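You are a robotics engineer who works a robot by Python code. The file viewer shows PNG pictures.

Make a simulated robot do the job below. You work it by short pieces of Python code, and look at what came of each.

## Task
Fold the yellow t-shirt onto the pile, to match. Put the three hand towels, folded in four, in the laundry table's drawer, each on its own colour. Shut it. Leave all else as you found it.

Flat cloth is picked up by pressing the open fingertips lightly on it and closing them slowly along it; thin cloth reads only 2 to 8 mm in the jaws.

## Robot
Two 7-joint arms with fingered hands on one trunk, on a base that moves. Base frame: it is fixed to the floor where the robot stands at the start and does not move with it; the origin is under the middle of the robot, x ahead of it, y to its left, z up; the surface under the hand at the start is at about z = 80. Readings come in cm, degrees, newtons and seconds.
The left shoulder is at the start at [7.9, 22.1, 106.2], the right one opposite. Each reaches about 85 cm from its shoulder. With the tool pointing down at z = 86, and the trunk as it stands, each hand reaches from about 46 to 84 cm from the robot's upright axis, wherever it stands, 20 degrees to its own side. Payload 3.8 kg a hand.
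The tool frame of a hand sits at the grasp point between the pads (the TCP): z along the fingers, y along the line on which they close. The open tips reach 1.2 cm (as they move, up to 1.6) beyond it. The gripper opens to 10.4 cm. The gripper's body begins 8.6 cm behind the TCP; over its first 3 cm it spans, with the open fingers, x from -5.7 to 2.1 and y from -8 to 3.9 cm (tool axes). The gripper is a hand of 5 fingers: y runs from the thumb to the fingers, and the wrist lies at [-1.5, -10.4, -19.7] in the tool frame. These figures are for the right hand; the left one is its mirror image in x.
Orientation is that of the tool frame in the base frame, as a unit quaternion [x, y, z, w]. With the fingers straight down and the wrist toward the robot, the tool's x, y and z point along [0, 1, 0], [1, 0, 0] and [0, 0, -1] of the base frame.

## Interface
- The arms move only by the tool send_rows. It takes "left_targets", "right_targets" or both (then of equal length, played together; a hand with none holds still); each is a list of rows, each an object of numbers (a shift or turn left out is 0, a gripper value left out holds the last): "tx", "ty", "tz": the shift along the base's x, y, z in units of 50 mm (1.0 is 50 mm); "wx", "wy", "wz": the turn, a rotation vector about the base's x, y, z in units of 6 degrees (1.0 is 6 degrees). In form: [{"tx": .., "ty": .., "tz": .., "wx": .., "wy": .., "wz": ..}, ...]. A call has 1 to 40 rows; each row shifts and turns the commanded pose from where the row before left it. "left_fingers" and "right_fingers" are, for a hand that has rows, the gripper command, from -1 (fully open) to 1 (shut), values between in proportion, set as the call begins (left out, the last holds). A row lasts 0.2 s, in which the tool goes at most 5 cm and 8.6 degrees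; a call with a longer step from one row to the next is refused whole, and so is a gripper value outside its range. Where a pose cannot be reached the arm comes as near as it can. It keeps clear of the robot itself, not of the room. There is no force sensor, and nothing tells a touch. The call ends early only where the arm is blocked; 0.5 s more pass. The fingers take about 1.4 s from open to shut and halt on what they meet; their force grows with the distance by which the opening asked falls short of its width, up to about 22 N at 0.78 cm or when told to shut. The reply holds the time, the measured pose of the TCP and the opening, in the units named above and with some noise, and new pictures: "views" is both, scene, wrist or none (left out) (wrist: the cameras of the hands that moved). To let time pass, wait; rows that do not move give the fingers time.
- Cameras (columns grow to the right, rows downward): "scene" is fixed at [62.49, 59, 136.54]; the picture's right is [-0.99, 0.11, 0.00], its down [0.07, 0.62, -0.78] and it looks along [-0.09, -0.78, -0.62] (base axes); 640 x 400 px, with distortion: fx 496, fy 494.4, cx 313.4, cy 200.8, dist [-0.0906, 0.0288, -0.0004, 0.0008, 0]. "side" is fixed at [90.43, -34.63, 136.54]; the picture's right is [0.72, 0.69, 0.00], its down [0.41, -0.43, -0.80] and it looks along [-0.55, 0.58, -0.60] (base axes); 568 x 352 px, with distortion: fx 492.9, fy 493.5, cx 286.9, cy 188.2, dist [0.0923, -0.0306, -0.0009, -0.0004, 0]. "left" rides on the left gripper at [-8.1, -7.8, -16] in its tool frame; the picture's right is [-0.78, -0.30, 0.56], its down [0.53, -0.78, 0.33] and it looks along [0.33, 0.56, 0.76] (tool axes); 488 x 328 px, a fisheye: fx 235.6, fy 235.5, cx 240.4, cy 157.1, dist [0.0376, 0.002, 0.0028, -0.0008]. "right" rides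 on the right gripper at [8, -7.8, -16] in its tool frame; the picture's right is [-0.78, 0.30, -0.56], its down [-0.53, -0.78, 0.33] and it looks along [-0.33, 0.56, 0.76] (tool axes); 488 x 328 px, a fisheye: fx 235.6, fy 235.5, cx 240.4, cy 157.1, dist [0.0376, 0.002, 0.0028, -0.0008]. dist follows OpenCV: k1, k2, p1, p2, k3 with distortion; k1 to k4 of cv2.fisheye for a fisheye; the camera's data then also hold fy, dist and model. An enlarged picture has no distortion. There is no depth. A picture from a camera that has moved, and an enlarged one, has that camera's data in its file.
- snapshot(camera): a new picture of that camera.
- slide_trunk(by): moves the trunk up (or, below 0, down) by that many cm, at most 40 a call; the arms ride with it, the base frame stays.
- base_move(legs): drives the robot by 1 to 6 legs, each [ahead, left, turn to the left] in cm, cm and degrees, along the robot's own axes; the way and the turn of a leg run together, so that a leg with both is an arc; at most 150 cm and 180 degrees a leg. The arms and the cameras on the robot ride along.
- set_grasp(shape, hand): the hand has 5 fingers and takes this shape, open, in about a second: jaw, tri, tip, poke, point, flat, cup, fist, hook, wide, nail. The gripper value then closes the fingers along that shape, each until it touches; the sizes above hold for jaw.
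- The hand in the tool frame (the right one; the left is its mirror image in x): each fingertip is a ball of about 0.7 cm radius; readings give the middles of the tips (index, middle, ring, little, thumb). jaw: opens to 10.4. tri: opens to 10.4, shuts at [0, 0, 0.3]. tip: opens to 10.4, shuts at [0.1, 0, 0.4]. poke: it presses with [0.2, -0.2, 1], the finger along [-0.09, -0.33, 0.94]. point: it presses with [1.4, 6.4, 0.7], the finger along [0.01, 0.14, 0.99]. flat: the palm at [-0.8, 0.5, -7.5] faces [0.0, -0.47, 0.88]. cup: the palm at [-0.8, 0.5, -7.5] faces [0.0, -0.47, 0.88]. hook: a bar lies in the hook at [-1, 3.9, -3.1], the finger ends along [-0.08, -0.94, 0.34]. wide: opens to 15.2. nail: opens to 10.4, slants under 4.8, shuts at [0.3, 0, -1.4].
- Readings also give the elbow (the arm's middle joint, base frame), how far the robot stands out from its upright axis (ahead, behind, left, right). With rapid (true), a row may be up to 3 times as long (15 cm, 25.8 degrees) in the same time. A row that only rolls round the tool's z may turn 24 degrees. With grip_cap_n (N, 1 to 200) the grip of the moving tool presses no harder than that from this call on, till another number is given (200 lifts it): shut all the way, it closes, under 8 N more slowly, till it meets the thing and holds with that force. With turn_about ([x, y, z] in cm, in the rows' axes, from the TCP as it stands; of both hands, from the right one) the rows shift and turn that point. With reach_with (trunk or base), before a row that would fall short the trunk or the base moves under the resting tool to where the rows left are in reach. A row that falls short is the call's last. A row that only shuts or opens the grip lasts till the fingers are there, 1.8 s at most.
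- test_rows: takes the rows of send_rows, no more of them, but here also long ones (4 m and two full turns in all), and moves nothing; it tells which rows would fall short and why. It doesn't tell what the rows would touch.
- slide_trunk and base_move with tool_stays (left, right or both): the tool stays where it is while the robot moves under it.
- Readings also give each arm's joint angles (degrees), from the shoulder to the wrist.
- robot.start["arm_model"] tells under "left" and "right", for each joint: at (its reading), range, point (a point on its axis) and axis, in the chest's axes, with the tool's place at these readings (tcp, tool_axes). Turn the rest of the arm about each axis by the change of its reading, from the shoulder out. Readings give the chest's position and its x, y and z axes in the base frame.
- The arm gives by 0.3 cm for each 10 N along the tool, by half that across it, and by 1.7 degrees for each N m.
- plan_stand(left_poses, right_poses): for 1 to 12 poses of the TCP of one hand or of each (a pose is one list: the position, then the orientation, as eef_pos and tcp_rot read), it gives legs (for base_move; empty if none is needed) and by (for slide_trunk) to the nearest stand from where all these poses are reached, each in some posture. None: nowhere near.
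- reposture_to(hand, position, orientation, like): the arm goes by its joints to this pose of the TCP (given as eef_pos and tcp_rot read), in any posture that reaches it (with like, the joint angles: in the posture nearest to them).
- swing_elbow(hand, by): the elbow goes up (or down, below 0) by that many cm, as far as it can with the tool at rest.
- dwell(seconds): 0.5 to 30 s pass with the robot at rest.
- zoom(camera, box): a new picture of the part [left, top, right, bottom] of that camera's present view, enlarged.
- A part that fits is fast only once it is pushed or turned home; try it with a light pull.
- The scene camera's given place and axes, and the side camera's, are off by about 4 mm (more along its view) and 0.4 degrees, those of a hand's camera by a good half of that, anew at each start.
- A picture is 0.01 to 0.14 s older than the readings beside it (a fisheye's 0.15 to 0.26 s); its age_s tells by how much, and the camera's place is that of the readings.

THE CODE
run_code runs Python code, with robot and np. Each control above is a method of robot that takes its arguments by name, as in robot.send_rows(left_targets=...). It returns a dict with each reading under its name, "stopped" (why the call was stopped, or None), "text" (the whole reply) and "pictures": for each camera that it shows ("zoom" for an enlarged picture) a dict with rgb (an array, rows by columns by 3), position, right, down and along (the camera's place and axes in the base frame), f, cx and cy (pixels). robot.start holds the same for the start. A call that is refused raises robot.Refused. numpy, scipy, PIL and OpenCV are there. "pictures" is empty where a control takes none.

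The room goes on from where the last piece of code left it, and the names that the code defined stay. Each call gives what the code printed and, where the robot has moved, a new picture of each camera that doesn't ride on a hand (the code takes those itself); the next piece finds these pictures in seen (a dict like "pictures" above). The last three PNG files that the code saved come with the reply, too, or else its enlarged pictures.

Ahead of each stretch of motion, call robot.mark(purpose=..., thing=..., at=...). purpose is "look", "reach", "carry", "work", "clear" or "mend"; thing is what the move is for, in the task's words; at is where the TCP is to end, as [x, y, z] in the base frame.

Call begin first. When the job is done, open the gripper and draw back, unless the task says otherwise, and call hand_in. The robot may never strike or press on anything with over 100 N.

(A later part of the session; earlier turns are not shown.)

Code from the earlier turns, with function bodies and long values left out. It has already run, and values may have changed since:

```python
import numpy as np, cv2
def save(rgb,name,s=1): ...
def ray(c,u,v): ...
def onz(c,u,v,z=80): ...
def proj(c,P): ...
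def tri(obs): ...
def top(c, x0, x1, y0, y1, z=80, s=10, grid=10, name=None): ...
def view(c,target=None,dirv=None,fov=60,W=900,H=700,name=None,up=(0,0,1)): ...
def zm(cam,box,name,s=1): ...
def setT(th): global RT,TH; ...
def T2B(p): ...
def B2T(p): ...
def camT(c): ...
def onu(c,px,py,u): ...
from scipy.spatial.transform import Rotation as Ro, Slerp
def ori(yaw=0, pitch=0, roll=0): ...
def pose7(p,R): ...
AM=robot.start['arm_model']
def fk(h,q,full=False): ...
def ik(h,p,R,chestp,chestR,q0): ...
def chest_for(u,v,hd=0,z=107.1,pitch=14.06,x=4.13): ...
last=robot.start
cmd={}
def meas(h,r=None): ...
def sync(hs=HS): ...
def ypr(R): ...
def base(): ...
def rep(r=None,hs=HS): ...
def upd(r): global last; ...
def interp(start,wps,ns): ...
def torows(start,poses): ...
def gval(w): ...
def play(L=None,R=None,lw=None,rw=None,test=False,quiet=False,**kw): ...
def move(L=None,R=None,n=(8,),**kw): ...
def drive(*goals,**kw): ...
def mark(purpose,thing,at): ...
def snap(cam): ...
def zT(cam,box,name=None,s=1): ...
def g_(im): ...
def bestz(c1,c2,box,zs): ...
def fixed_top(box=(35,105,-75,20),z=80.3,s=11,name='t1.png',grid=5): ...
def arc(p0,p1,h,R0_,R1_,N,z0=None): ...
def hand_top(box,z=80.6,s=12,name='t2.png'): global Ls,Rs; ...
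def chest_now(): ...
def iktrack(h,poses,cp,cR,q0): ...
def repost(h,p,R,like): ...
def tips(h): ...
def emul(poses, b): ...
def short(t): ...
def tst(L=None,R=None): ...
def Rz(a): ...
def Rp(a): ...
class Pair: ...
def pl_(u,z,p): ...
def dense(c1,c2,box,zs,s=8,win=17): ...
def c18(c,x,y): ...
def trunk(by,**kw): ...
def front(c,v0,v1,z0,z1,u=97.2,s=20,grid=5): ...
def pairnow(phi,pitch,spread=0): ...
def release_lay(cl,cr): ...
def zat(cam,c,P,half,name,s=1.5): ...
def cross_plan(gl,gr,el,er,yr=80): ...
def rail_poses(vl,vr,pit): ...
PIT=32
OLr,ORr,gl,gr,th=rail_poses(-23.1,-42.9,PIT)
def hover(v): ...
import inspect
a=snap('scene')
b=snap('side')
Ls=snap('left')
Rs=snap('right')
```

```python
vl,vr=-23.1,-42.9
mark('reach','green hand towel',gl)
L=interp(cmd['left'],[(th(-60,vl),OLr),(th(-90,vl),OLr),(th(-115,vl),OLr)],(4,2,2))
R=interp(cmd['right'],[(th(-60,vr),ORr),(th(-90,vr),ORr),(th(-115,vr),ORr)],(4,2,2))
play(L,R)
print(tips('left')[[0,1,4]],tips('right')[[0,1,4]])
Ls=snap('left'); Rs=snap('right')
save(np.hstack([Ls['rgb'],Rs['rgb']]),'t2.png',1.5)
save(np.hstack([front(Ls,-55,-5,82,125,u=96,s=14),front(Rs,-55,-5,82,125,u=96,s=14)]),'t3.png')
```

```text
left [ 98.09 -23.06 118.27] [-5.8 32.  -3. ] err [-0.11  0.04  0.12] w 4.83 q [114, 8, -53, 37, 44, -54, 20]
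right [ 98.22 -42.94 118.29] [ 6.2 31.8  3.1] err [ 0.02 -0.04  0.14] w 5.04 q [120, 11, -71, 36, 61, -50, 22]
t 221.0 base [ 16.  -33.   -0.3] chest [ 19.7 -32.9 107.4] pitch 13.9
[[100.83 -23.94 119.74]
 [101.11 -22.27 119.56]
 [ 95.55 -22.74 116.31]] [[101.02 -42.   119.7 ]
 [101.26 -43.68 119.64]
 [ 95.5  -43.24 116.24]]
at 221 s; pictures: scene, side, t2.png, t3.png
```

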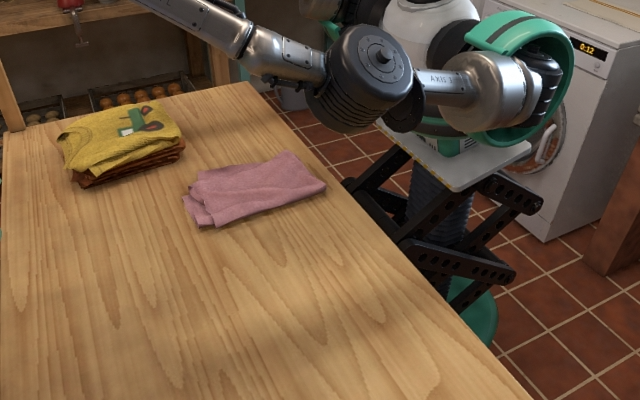

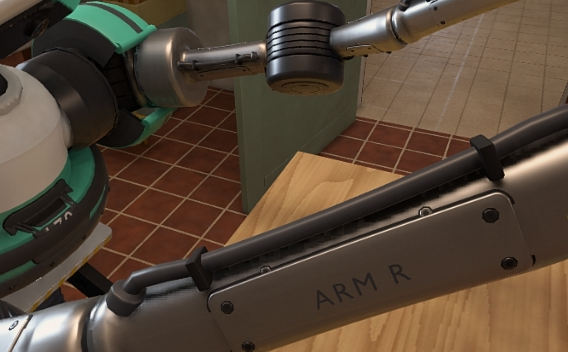

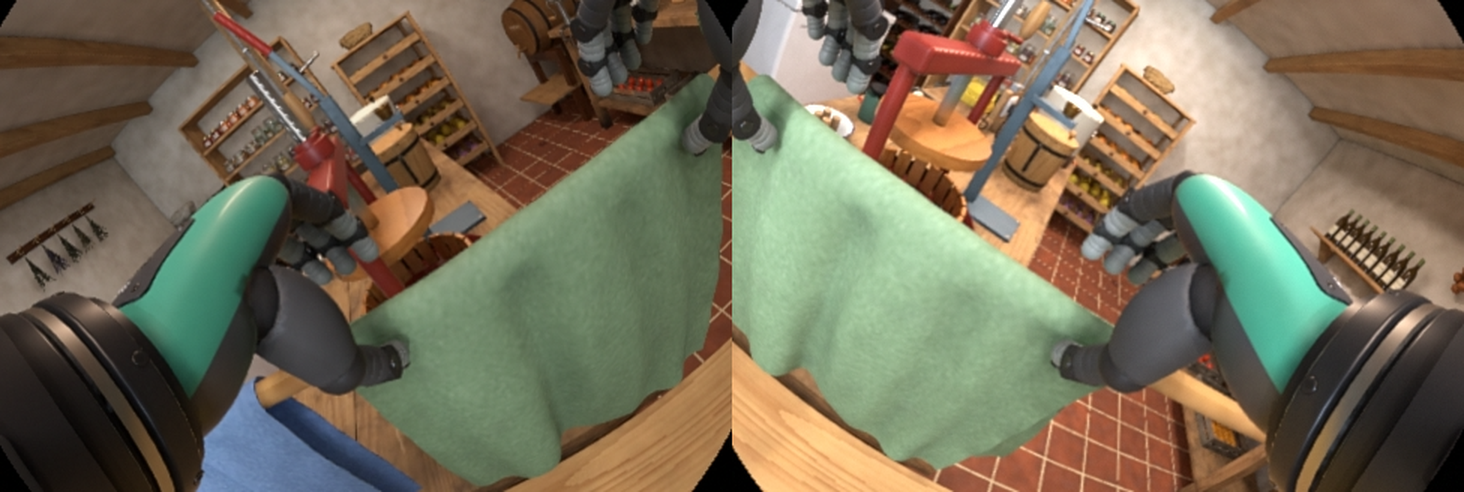

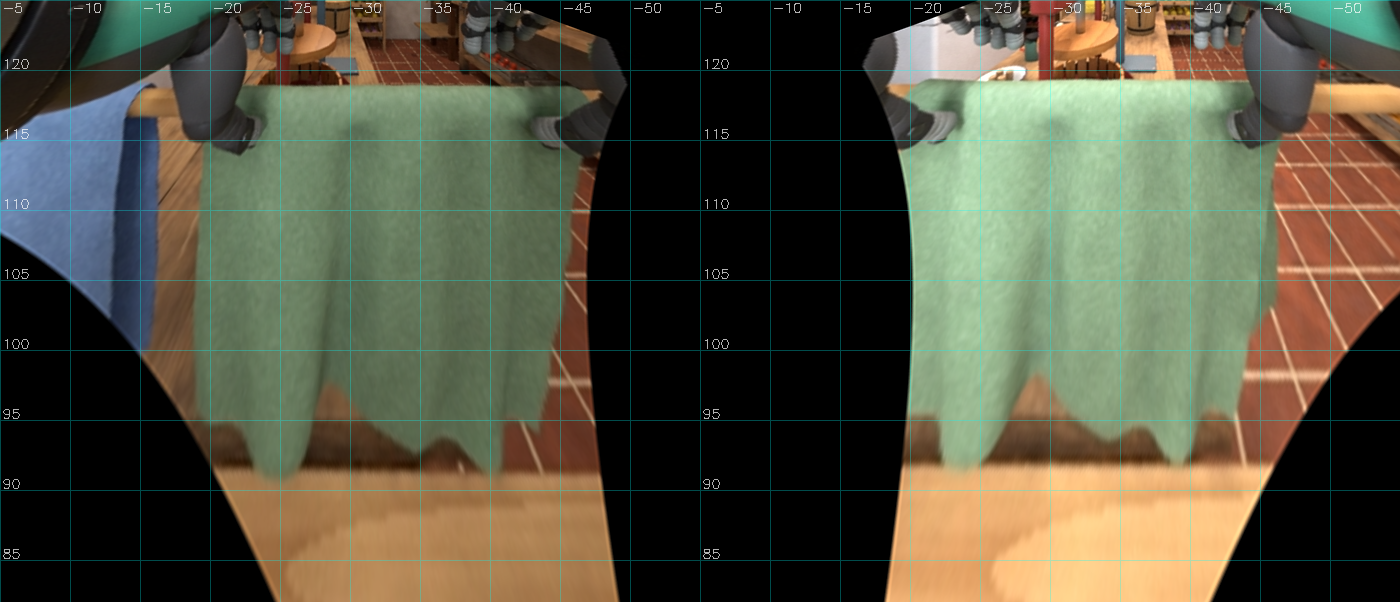

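```python
move([(gl,OLr)],[(gr,ORr)],n=(7,),lw=0,rw=0,grip_cap_n=5)
print(tips('left')[[0,1,4]],tips('right')[[0,1,4]])
Ls=snap('left'); Rs=snap('right')
save(np.hstack([Ls['rgb'],Rs['rgb']]),'t2.png',1.5)
```

```text
left [ 96.78 -23.01 117.73] [-5.8 32.4 -2.9] err [-0.17  0.09  0.33] w 0.75 q [113, 13, -56, 47, 45, -56, 25]
right [ 96.96 -42.97 117.77] [ 6.3 32.   2.9] err [ 0.01 -0.07  0.37] w 1.01 q [119, 15, -72, 45, 58, -51, 28]
t 223.9 base [ 16.1 -33.   -0.3] chest [ 19.7 -32.9 107.4] pitch 13.9
[[ 98.13 -23.73 118.03]
 [ 98.2  -22.12 117.97]
 [ 95.3  -22.84 116.42]] [[ 98.19 -42.2  118.07]
 [ 98.19 -43.88 117.87]
 [ 95.5  -43.15 116.34]]
at 224 s; pictures: scene, side, t2.png
```

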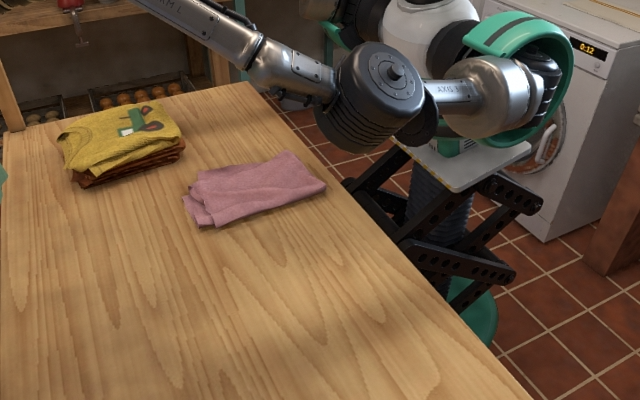

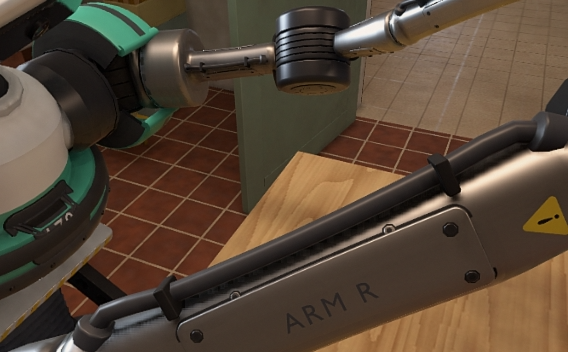

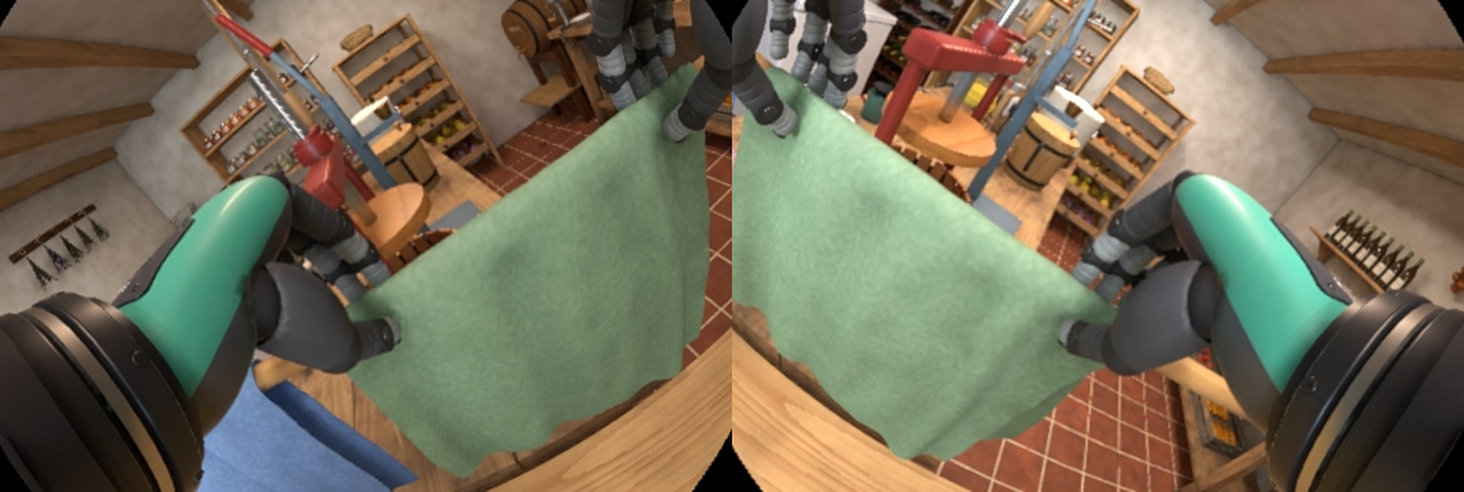

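```python
up=-ori(0,PIT)[:,2]*2.4
mark('carry','green hand towel',gl+up)
L=[(gl+up*(i+1)/9,OLr) for i in range(9)]; R=[(gr+up*(i+1)/9,ORr) for i in range(9)]
play(L,R,lw=0,rw=0,grip_cap_n=5)
print(tips('left')[[0,1,4]],tips('right')[[0,1,4]])
Ls=snap('left'); Rs=snap('right')
save(np.hstack([Ls['rgb'],Rs['rgb']]),'t2.png',1.5)
```

```text
left [ 95.56 -23.1  119.59] [-5.6 31.9 -2.9] err [-0.11  0.    0.15] w 0.48 q [114, 14, -55, 49, 45, -60, 26]
right [ 95.88 -42.88 119.56] [ 6.2 31.9  2.9] err [0.2  0.02 0.12] w 0.42 q [120, 16, -71, 48, 58, -54, 29]
t 226.7 base [ 16.  -33.   -0.3] chest [ 19.7 -32.9 107.4] pitch 14.0
[[ 96.21 -23.78 119.58]
 [ 96.59 -22.3  119.81]
 [ 94.89 -23.08 118.94]] [[ 96.39 -42.2  119.56]
 [ 96.72 -43.91 119.46]
 [ 95.13 -42.95 118.79]]
at 227 s; pictures: scene, side, t2.png
```

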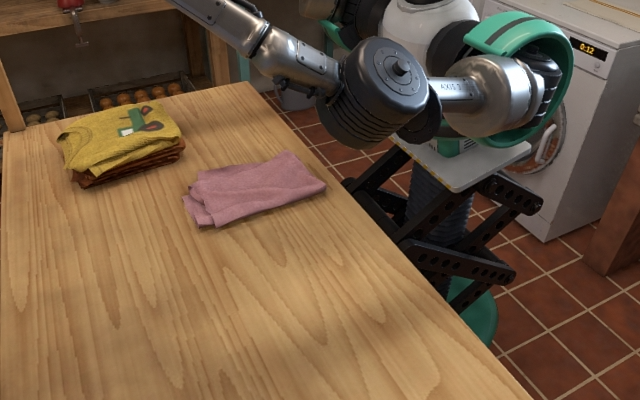

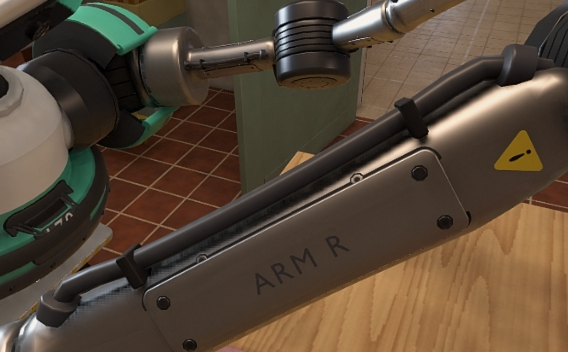

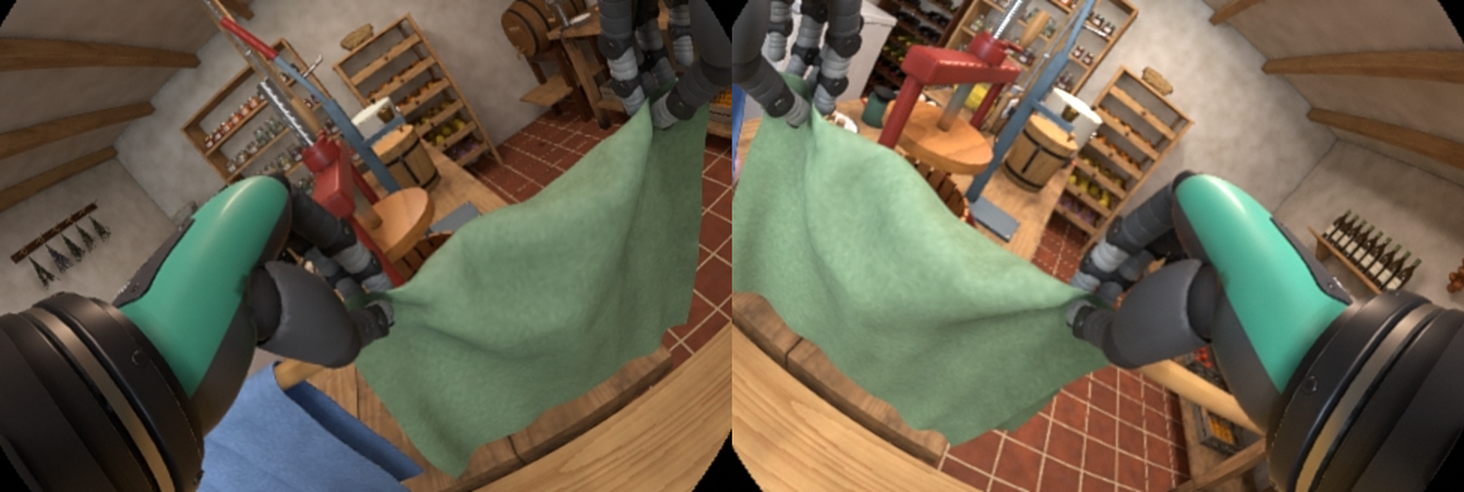

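```python
P=pairnow(0,PIT,0.8); c0=list(P.c)
L,R=P.path(c0+[0,PIT],[[95.2,-33,121,0,34],[93.5,-33,129.5,0,45],[89,-33,138,0,55],[83.5,-33,140,0,55]],(3,4,4,4))
if tst(L,R):
    mark('carry','green hand towel',(83.5,-33,140))
    play(L,R,lw=0,rw=0,grip_cap_n=12)
Ls=snap('left'); Rs=snap('right')
save(np.hstack([Ls['rgb'],Rs['rgb']]),'t2.png',1.5)
```

```text
every row is in reach
left [ 83.45 -22.6  140.06] [-8.2 54.8  0.6] err [-0.05  0.1   0.06] w 0.02 q [124, 23, -50, 73, 37, -66, 34]
right [ 83.68 -43.38 140.09] [ 8.7 54.7 -0.7] err [ 0.18 -0.08  0.09] w 0.0 q [135, 29, -70, 73, 49, -58, 42]
t 231.3 base [ 16.  -33.   -0.3] chest [ 19.8 -32.8 107.2] pitch 14.1
at 232 s; pictures: scene, side, t2.png
```

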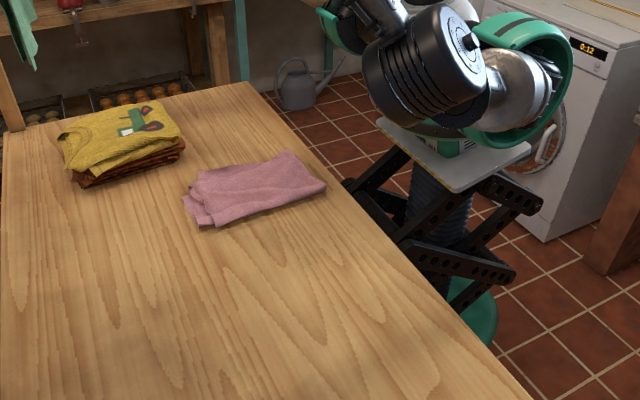

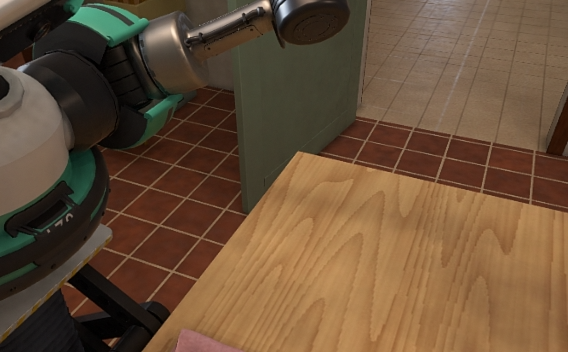

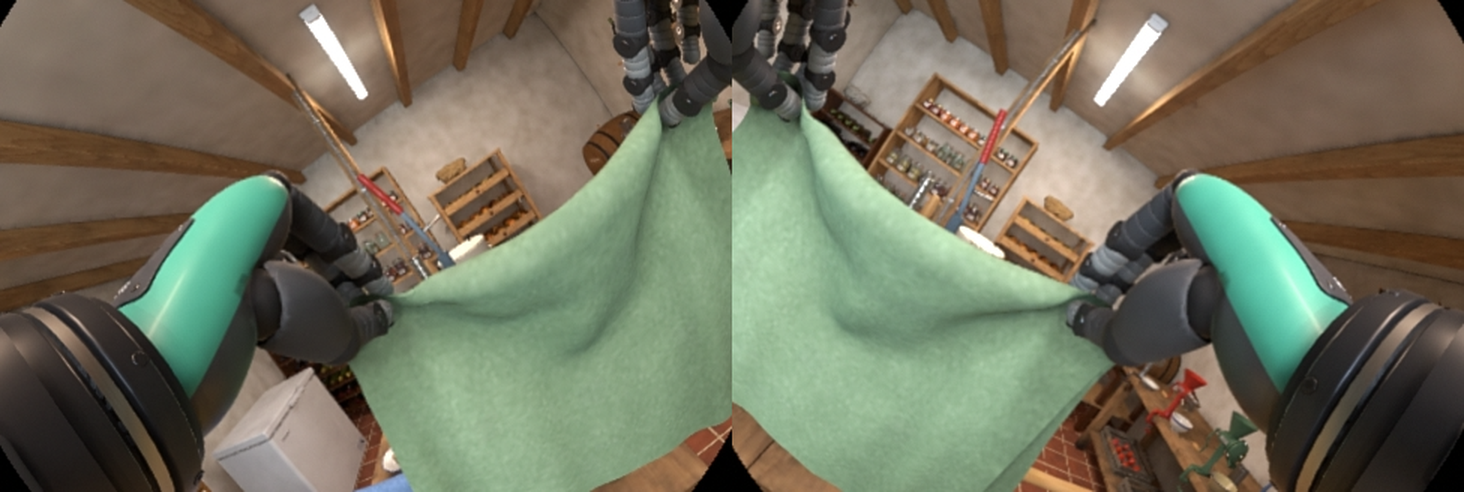

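```python
VC=2.0
mark('carry','green hand towel',(76.5,VC,108))
drive((-1,VC,0))
P=pairnow(0,55,0.6); c0=list(P.c); print(c0)
L,R=P.path(c0+[0,55],[[73,VC,124,0,45],[76.5,VC,108,0,35]],(5,6))
if tst(L,R): play(L,R,lw=0,rw=0,grip_cap_n=12)
a=snap('scene'); b=snap('side')
save(np.hstack([front(a,-20,25,78,115,u=76.5,s=14),front(b,-20,25,78,115,u=76.5,s=14)]),'t3.png')
Ls=snap('left'); Rs=snap('right')
save(np.hstack([Ls['rgb'],Rs['rgb']]),'t2.png',1.5)
```

```text
left [ 66.28  12.69 140.03] [-8.3 55.   1. ] err [0. 0. 0.] w 0.02 q [124, 23, -50, 73, 37, -66, 34]
right [ 66.57  -7.95 140.17] [ 9.  54.9 -0.8] err [0. 0. 0.] w 0.0 q [135, 29, -70, 72, 49, -58, 42]
t 235.1 base [-1.2  2.2  0.4] chest [  2.6   2.2 107.2] pitch 14.0
[np.float64(66.42145637877469), np.float64(2.3704814959266667), np.float64(140.1)]
every row is in reach
left [ 76.31  12.6  108.06] [-5.7 35.1 -2.4] err [-0.03 -0.02  0.08] w 0.02 q [97, 28, -59, 77, 34, -56, 42]
right [ 76.76  -8.62 107.96] [ 6.4 34.9  3.2] err [ 0.1  -0.01 -0.06] w 0.0 q [110, 33, -79, 76, 44, -48, 51]
t 238.1 base [-1.2  2.1  0.4] chest [  2.6   2.  107.1] pitch 14.1
at 239 s; pictures: scene, side, t3.png, t2.png
```

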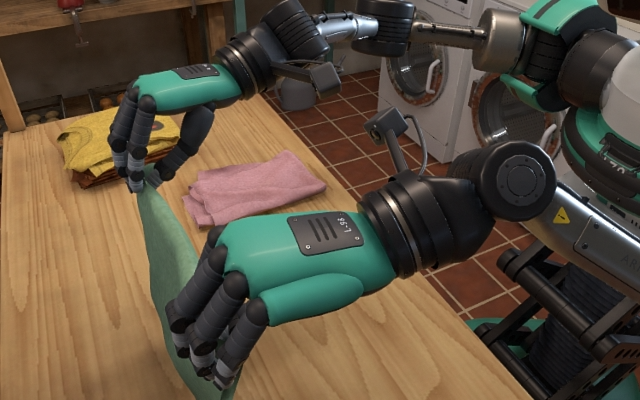

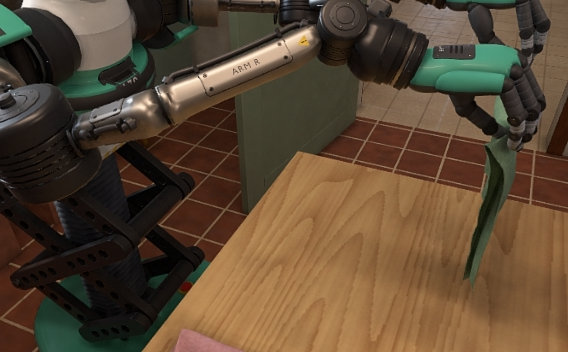

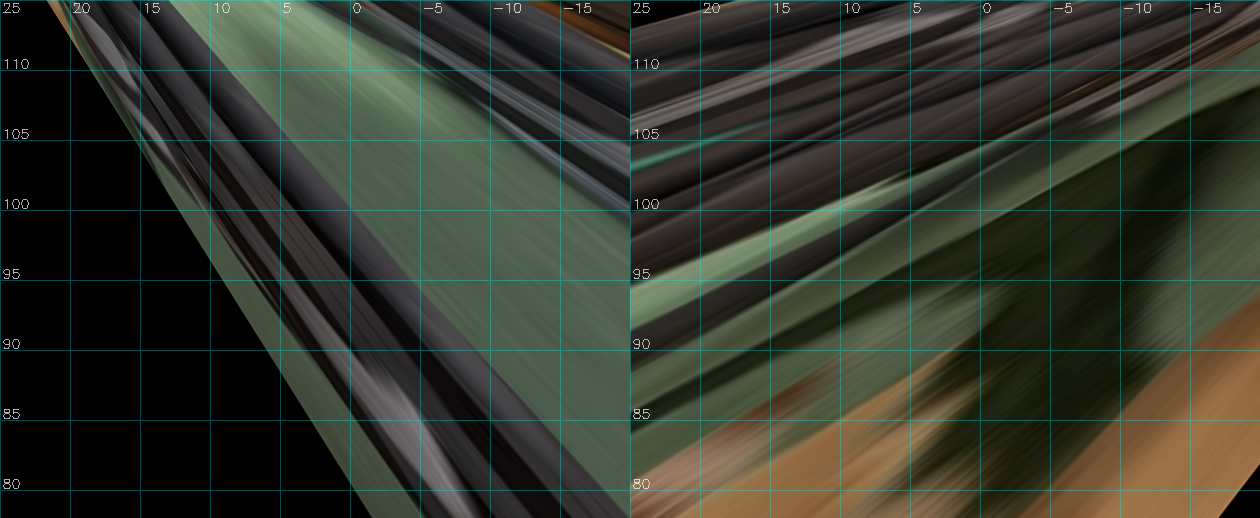

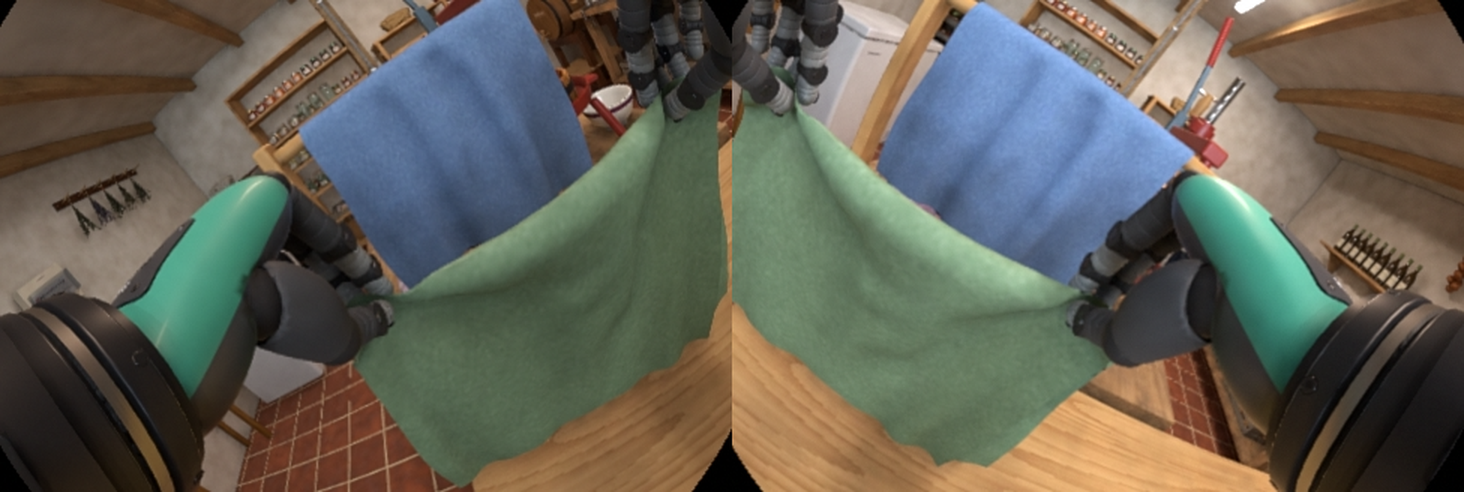

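```python
z=zT('side',[420,130,540,300],'t1.png',1.5)
save(np.hstack([front(Ls,-20,25,78,115,u=75.5,s=14),front(Rs,-20,25,78,115,u=75.5,s=14)]),'t3.png')
print(z['rgb'].shape)
```

```text
(351, 568, 3)
at 239 s; pictures: t1.png, t3.png
```

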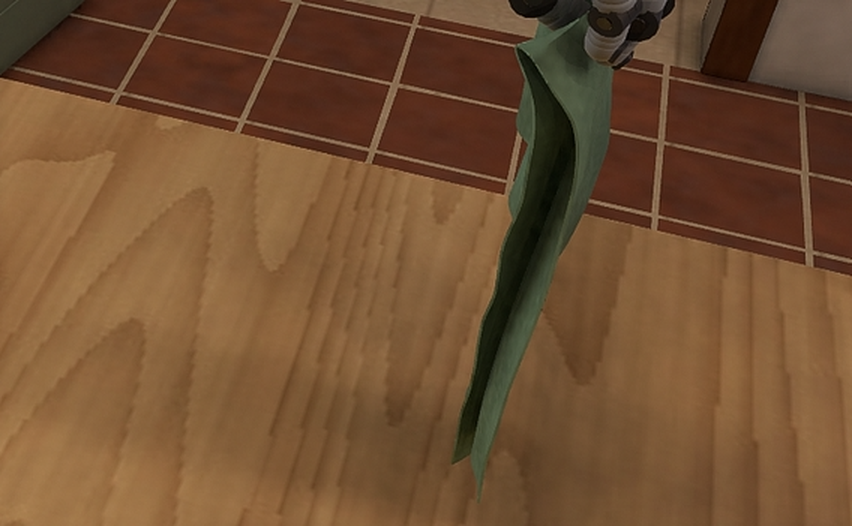

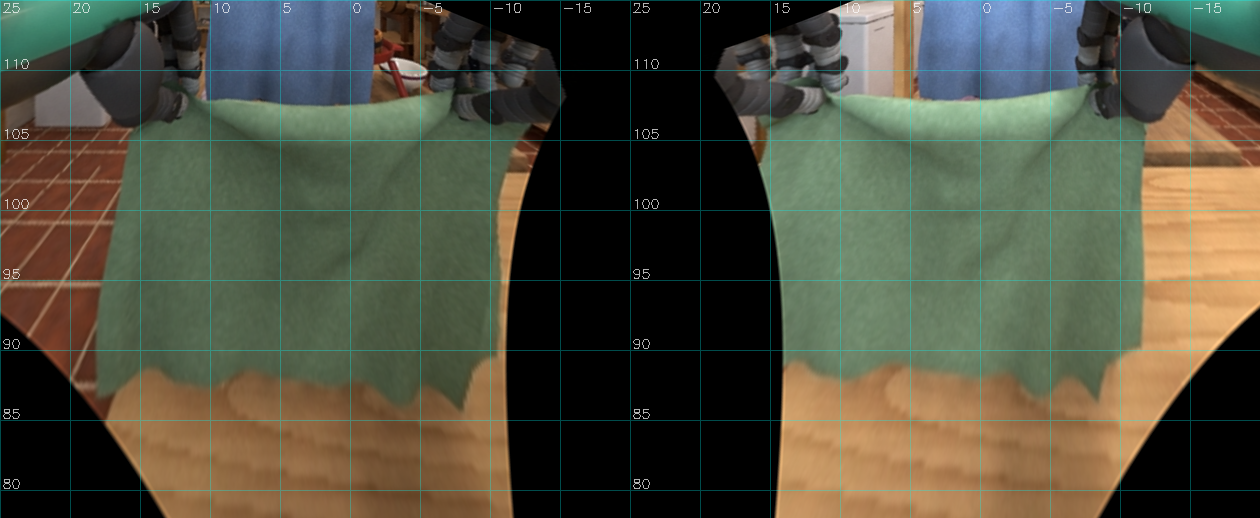

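```python
P=pairnow(0,35,0); c0=list(P.c)
L,R=P.path(c0+[0,35],[[73,VC,102.8,0,32],[68,VC,98.2,0,30],[57,VC,90,0,28],[49.5,VC,84,0,25],[46.5,VC,81.9,0,25]],(3,3,6,5,3))
mark('work','green hand towel',(46.5,VC,81.9))
if tst(L,R): play(L,R,lw=0,rw=0,grip_cap_n=12)
fixed_top((35,80,-25,25),s=13)
hand_top((35,80,-25,25),s=13)
```

```text
every row is in reach
left [46.19 12.53 82.17] [-5.3 25.3 -3.5] err [-0.15 -0.09  0.26] w 0.02 q [56, 60, -69, 142, 0, -73, 79]
right [46.72 -8.78 81.94] [ 5.6 25.3  4.4] err [ 0.05 -0.16  0.05] w 0.0 q [79, 64, -91, 142, 2, -69, 90]
t 243.2 base [-1.2  2.1  0.4] chest [  2.7   2.1 107.4] pitch 13.9
at 243 s; pictures: scene, side, t1.png, t2.png
```

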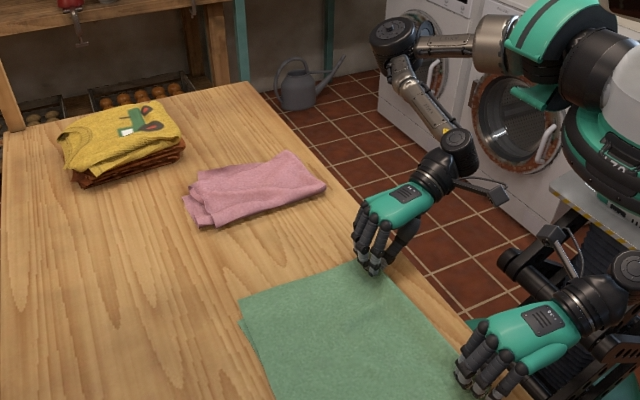

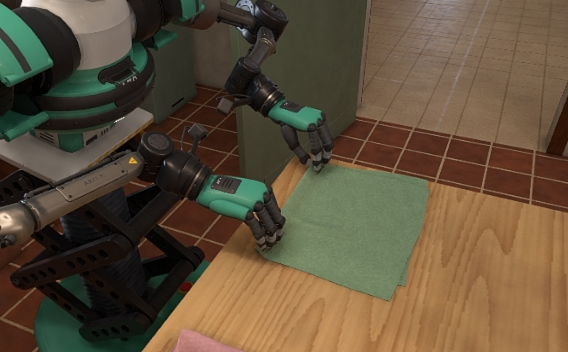

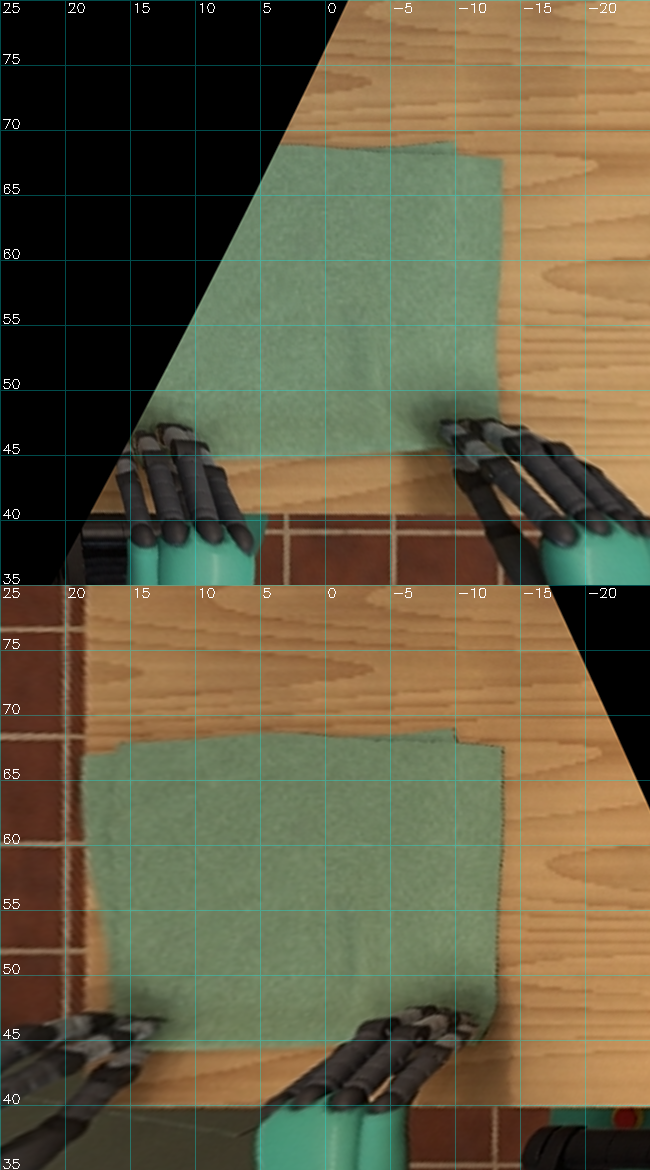

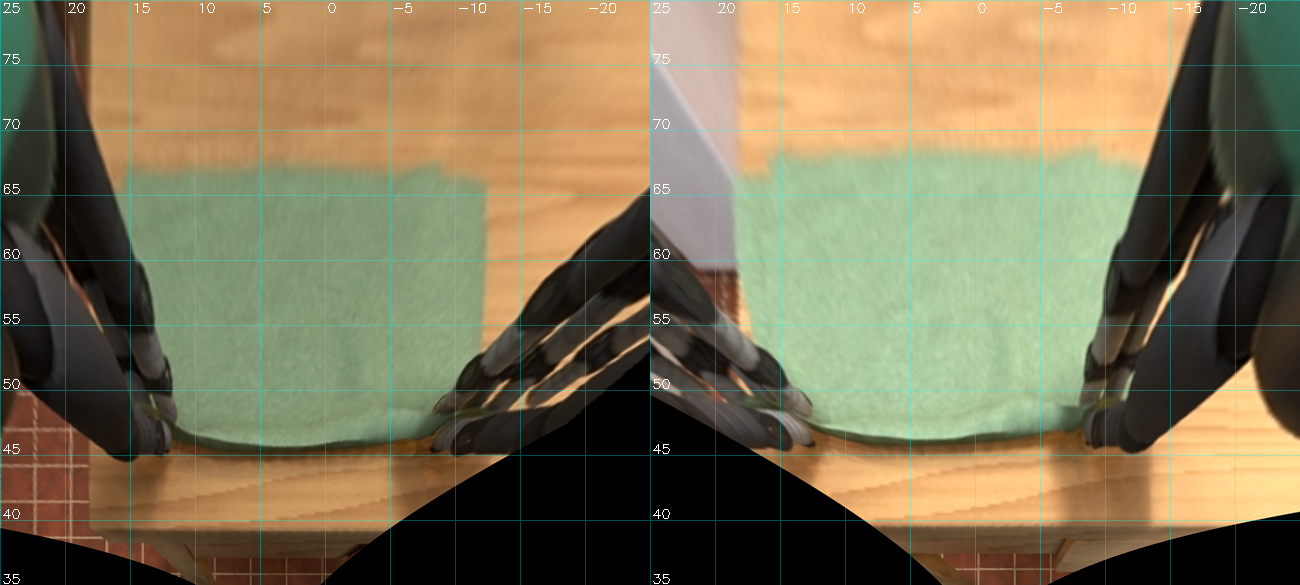

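```python
z=zT('scene',[360,0,640,260],'t1.png',1.5)
a=snap('scene')
save(top(a,-90,50,-130,30,z=0,s=5,grid=10),'t2.png')
r=robot.dwell if False else None
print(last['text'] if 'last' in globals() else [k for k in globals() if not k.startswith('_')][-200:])
```

```text
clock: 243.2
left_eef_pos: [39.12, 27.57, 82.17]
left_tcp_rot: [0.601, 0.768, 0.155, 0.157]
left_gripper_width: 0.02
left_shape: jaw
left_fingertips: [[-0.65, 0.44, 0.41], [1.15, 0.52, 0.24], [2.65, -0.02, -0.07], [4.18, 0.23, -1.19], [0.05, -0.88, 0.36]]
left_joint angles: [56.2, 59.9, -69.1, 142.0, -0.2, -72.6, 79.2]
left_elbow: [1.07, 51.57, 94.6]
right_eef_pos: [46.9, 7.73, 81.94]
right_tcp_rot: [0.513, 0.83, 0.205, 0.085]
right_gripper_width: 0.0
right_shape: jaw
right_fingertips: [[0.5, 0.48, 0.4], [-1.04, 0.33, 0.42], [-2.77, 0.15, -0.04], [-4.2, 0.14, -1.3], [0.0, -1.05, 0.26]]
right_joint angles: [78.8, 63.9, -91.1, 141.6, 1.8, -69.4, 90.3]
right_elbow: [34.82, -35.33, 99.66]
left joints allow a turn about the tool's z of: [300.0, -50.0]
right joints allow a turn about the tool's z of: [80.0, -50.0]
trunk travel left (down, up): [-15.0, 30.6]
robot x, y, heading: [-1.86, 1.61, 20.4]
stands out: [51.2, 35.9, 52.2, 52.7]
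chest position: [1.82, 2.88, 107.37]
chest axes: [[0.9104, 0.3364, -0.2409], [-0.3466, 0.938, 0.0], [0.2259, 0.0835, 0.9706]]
at 243 s; pictures: t1.png, t2.png
```

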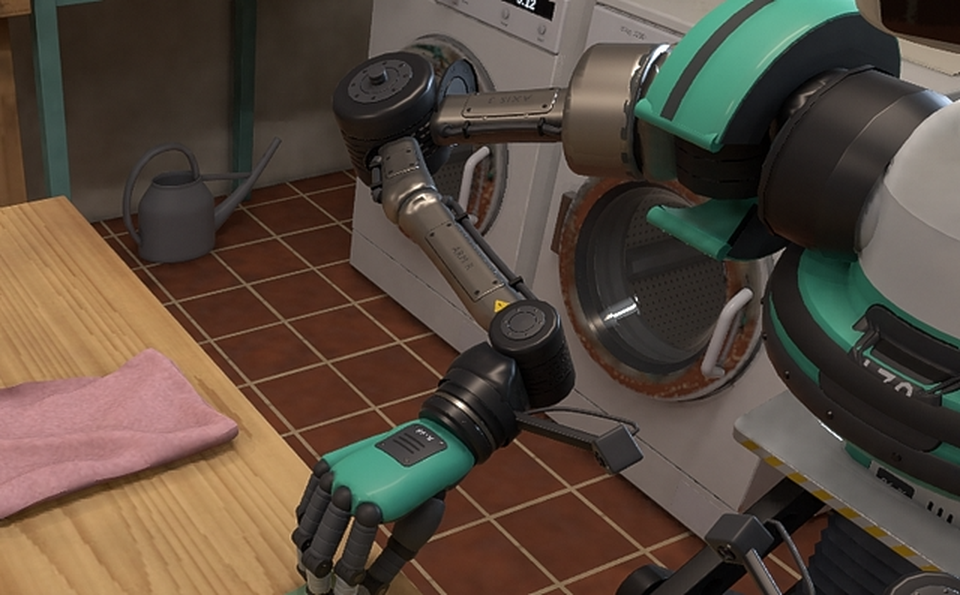

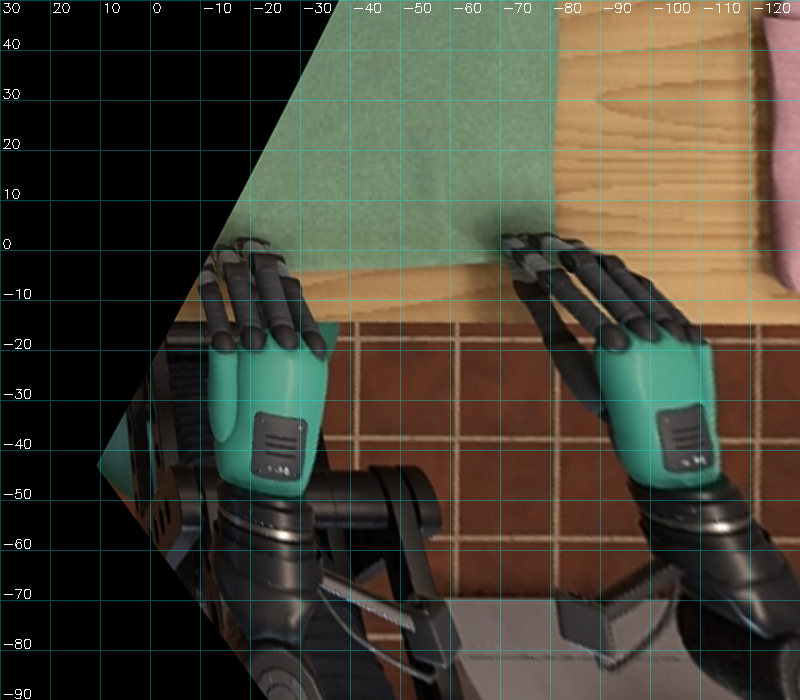

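```python
print(onz(a,545,240,0), onz(a,378,118,0), onz(a,600,175,0), onz(a,608,273,0))
```

```text
[-71.48452128 -55.0506776    0.        ] [ -64.45355703 -172.32845146    0.        ] [-132.69107407  -76.51950984    0.        ] [-79.38158378 -30.00621031   0.        ]
at 243 s; pictures: none, as the robot has not moved
```

```python
print(AM['right']['range'])
KN=np.array([37.6,-44.1,69.0])
def oriHS(yaw,down):  # handshake: x up, z forward; down>0 tips lower
    return Rz(yaw)@Ro.from_euler('y',down,degrees=True).as_matrix()@np.array([[0,0,1],[0,-1,0],[1,0,0]],float)
q0=[79,64,-91,142,2,-69,90]
for b in ((-21,-24,0),(-21,-14,0),(-24,-35,0)):
  cp,cR=chest_for(*b)
  for nm,Rk in (('pd60',ori(0,60)),('pd45',ori(0,45)),('pd60y',ori(20,60)),('hs0',oriHS(0,20)),('hs15',oriHS(15,25)),('hs25',oriHS(25,35))):
    ps=[(np.array([25,-40,80.]),Rk),(KN,Rk),(KN-[15,0,0],Rk),(KN-[25,0,0],Rk),(KN-[34,0,0],Rk)]
    o=iktrack('right',ps,cp,cR,q0); print(b,nm,o[1],o[3],o[4])
```

```text
[[-66.0, 170.0], [-23.0, 147.0], [-147.0, 147.0], [2.0, 144.0], [-164.0, 164.0], [-115.0, 115.0], [-172.0, 172.0]]
(-21, -24, 0) pd60 (0.0, [64, 49, -106, 96, -61, -75, 134]) (0.0, [46, 60, -120, 119, -83, -103, 125]) (0.0, [37, 58, -126, 119, -93, -113, 121])
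(-21, -24, 0) pd45 (0.0, [67, 55, -101, 105, -44, -63, 122]) (0.0, [48, 69, -118, 132, -71, -90, 121]) (0.0, [38, 67, -125, 132, -84, -101, 120])
(-21, -24, 0) pd60y (0.0, [68, 56, -109, 91, -83, -60, 155]) (0.0, [51, 72, -122, 117, -98, -84, 140]) (0.0, [42, 71, -128, 118, -107, -95, 135])
(-21, -24, 0) hs0 (0.0, [29, 26, -51, 94, -47, -85, 172]) (1.1, [-33, 12, -30, 125, -90, -69, 172]) (4.7, [-36, 25, -43, 130, -90, -88, 172])
(-21, -24, 0) hs15 (0.0, [36, 42, -63, 103, -33, -76, 172]) (0.0, [-33, 33, -31, 131, -78, -66, 172]) (3.5, [-50, 28, -30, 136, -90, -65, 172])
(-21, -24, 0) hs25 (0.0, [56, 52, -83, 108, -15, -72, 169]) (0.0, [-5, 63, -58, 138, -53, -83, 172]) (0.0, [-58, 37, -23, 139, -85, -57, 172])
(-21, -14, 0) pd60 (0.0, [64, 61, -105, 93, -68, -69, 146]) (0.0, [46, 76, -119, 117, -87, -97, 141]) (0.0, [37, 75, -125, 116, -95, -110, 139])
(-21, -14, 0) pd45 (0.0, [67, 67, -101, 103, -53, -53, 134]) (0.0, [49, 87, -118, 129, -78, -79, 138]) (0.0, [40, 86, -126, 129, -89, -92, 138])
(-21, -14, 0) pd60y (0.0, [64, 64, -104, 84, -96, -58, 172]) (0.0, [48, 83, -117, 110, -106, -83, 157]) (0.0, [40, 83, -123, 111, -111, -96, 152])
(-21, -14, 0) hs0 (0.0, [20, 35, -38, 99, -44, -74, 172]) (1.3, [-44, -7, -2, 130, -90, -34, 172]) (5.7, [-59, -13, 0, 139, -90, -27, 172])
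(-21, -14, 0) hs15 (0.0, [23, 51, -46, 105, -33, -62, 172]) (0.0, [-49, 8, 3, 132, -81, -26, 172]) (0.0, [-62, -23, 14, 133, -13, 15, 94])
(-21, -14, 0) hs25 (0.0, [52, 65, -77, 108, -16, -58, 172]) (0.0, [-55, 51, 1, 137, -57, -51, 172]) (1.1, [-66, -7, 14, 140, -90, -1, 172])
(-24, -35, 0) pd60 (0.0, [66, 31, -105, 86, -53, -78, 126]) (0.0, [50, 39, -119, 115, -73, -107, 113]) (0.0, [40, 38, -123, 116, -85, -115, 108])
(-24, -35, 0) pd45 (0.0, [69, 36, -101, 96, -35, -69, 114]) (0.0, [53, 44, -116, 126, -58, -100, 109]) (0.0, [44, 42, -123, 128, -71, -111, 106])
(-24, -35, 0) pd60y (0.0, [69, 40, -108, 86, -71, -60, 143]) (0.0, [53, 53, -120, 117, -85, -85, 124]) (0.0, [45, 52, -126, 119, -95, -94, 119])
(-24, -35, 0) hs0 (0.0, [37, 6, -55, 76, -52, -88, 172]) (0.0, [2, 17, -62, 110, -77, -102, 172]) (1.6, [-14, 17, -63, 115, -90, -102, 172])
(-24, -35, 0) hs15 (0.0, [48, 24, -73, 89, -31, -84, 172]) (0.0, [18, 34, -79, 120, -60, -103, 172]) (0.0, [-7, 32, -72, 122, -80, -98, 172])
(-24, -35, 0) hs25 (0.0, [54, 31, -76, 96, -17, -78, 161]) (0.0, [35, 42, -93, 129, -41, -105, 169]) (0.0, [28, 41, -103, 131, -54, -113, 172])
at 243 s; pictures: none, as the robot has not moved
```

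```python
Lw,Rw=release_lay(cmd['left'],cmd['right'])
Lw[2]=(np.array([43,20,90.]),ori(-5,15)); Rw[2]=(np.array([44,-17,88.]),ori(8,35))
L=interp(cmd['left'],Lw,(3,4,6)); R=interp(cmd['right'],Rw,(3,4,6))
print([np.round(p,1) for p,_ in R])
mark('clear','green hand towel',Rw[2][0])
if tst(L,R):
    play(L,R,lw=3,rw=3,grip_cap_n=12)
    fixed_top((35,80,-25,25),s=13)
```

```text
[array([46.4, -8.6, 81.9]), array([45.9, -8.6, 81.9]), array([45.4, -8.6, 81.9]), array([44.5, -8.6, 81.9]), array([43.2, -8.7, 81.8]), array([42.1, -8.8, 81.8]), array([41.7, -8.9, 81.7]), array([41.8, -9.6, 82.2]), array([ 42.2, -11. ,  83.2]), array([ 42.7, -12.8,  84.6]), array([ 43.3, -14.6,  86.1]), array([ 43.7, -16.1,  87.3]), array([ 44., -17.,  88.])]
left hand would fall short: row 9, 10, 11, 12, 13 (row 9: joint 4 at its end (1 is at the shoulder); short by 1.9 cm and 2.0 degrees; the last pose is in reach with the trunk moved by 10.0 cm; with reach_with the robot looks for a place from which the rows are in reach)
right hand would fall short: row 8, 9, 10, 11, 12, 13 (row 8: joint 4 at its end (1 is at the shoulder); short by 0.5 cm and 3.0 degrees; the last pose is in reach with the trunk moved by 10.0 cm; with reach_with the robot looks for a place from which the rows are in reach)
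at 243 s; pictures: scene, side
```

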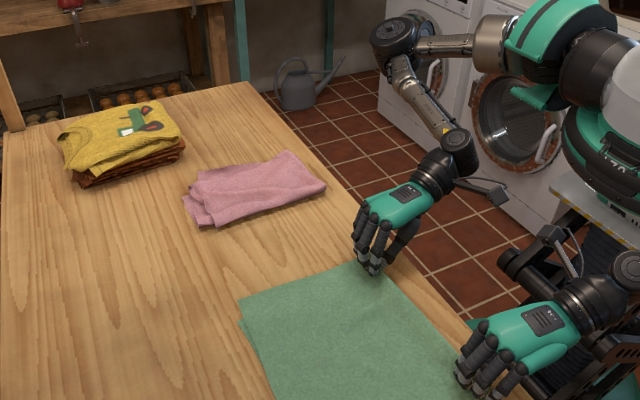

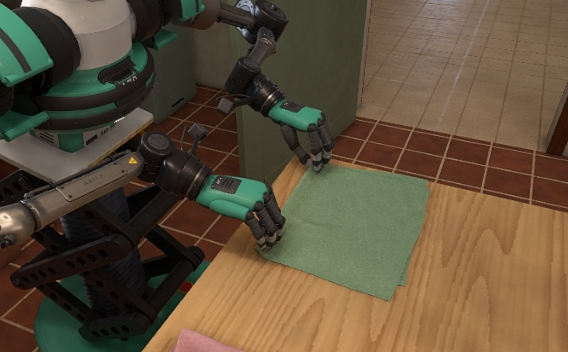

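```python
Lw[2]=(np.array([48,22,88.]),ori(-5,4)); Rw[2]=(np.array([49,-19,87.]),ori(8,15))
L=interp(cmd['left'],Lw,(3,4,6)); R=interp(cmd['right'],Rw,(3,4,6))
# rise first, then go out
for S,W in ((L,Lw),(R,Rw)):
    for i,k in enumerate((0.35,0.62,0.8,0.92,0.98,1)):
        S[7+i][0][2]=W[1][0][2]+k*(W[2][0][2]-W[1][0][2])
print([np.round(p,1) for p,_ in R])
mark('clear','green hand towel',Rw[2][0])
if tst(L,R):
    play(L,R,lw=3,rw=3,grip_cap_n=12)
    fixed_top((35,80,-25,25),s=13)
```

```text
[array([46.4, -8.6, 81.9]), array([45.9, -8.6, 81.9]), array([45.4, -8.6, 81.9]), array([44.5, -8.6, 81.9]), array([43.2, -8.7, 81.8]), array([42.1, -8.8, 81.8]), array([41.7, -8.9, 81.7]), array([42.2, -9.7, 83.6]), array([ 43.4, -11.4,  85. ]), array([ 45.1, -13.7,  85.9]), array([ 46.8, -16. ,  86.6]), array([ 48.2, -17.9,  86.9]), array([ 49., -19.,  87.])]
every row is in reach
left [47.85 22.09 88.03] [-5.   3.8 -0. ] err [-0.15  0.09  0.03] w 2.85 q [69, 69, -51, 134, 52, -78, 55]
right [ 49.05 -18.97  87.  ] [ 8.2 15.   0.3] err [0.05 0.03 0.  ] w 2.82 q [88, 82, -80, 138, 40, -57, 63]
t 246.3 base [-1.2  2.1  0.4] chest [  2.5   2.  107.3] pitch 14.0
at 246 s; pictures: scene, side, t1.png
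```

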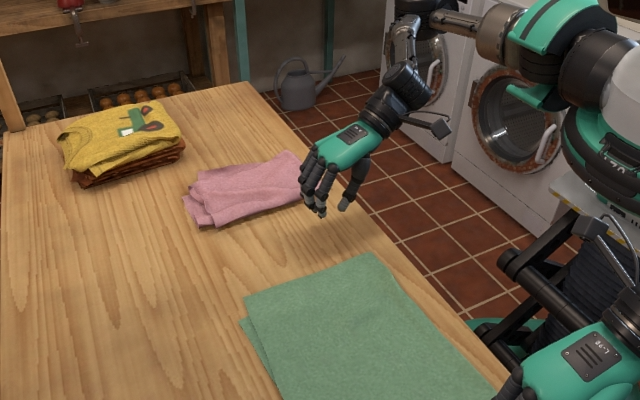

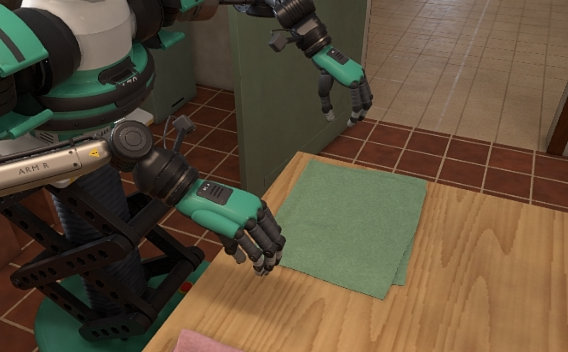

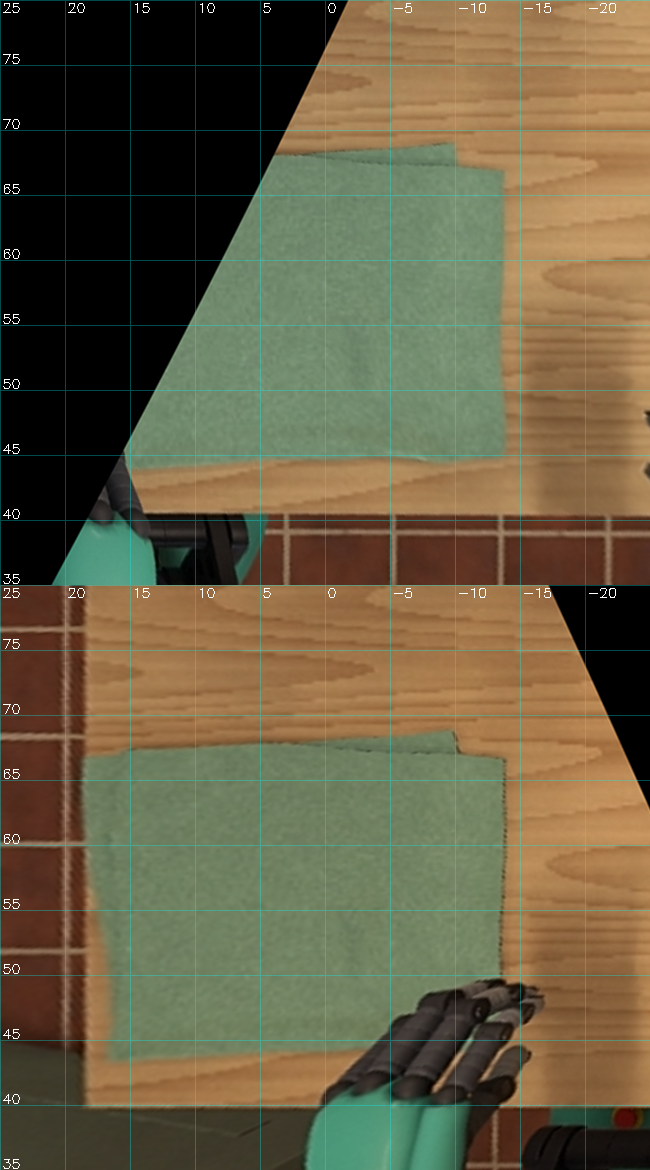

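```python
mark('reach','drawer knob',KN)
drive((-23,-20,0))
RK=ori(8,68)
pre=KN-RK[:,2]*7
R=interp(cmd['right'],[(pre+[-1,0.5,5],ori(8,48)),(pre,RK)],(5,5))
if tst(None,R): play(None,R,rw=5.5)
Rs=snap('right'); save(Rs['rgb'],'t2.png',2)
print(proj(Rs,KN))
```

```text
left [26.4  -0.29 88.08] [-5.2  3.9 -0.2] err [0. 0. 0.] w 2.85 q [69, 69, -51, 134, 52, -78, 55]
right [ 27.38 -41.24  86.97] [ 7.8 15.   0.1] err [0. 0. 0.] w 2.82 q [88, 82, -80, 138, 40, -57, 63]
t 248.8 base [-23.2 -20.    0.2] chest [-18.8 -19.9 107.2] pitch 14.1
every row is in reach
right [ 30.94 -45.03  71.69] [ 8.4 68.3 -0.2] err [-0.24 -0.02  0.07] w 5.43 q [53, 62, -97, 99, -84, -73, 147]
t 251.4 base [-23.2 -20.    0.2] chest [-18.9 -20.  107.2] pitch 14.0
[200.20900862 212.5288855 ]
at 251 s; pictures: scene, side, t2.png
```

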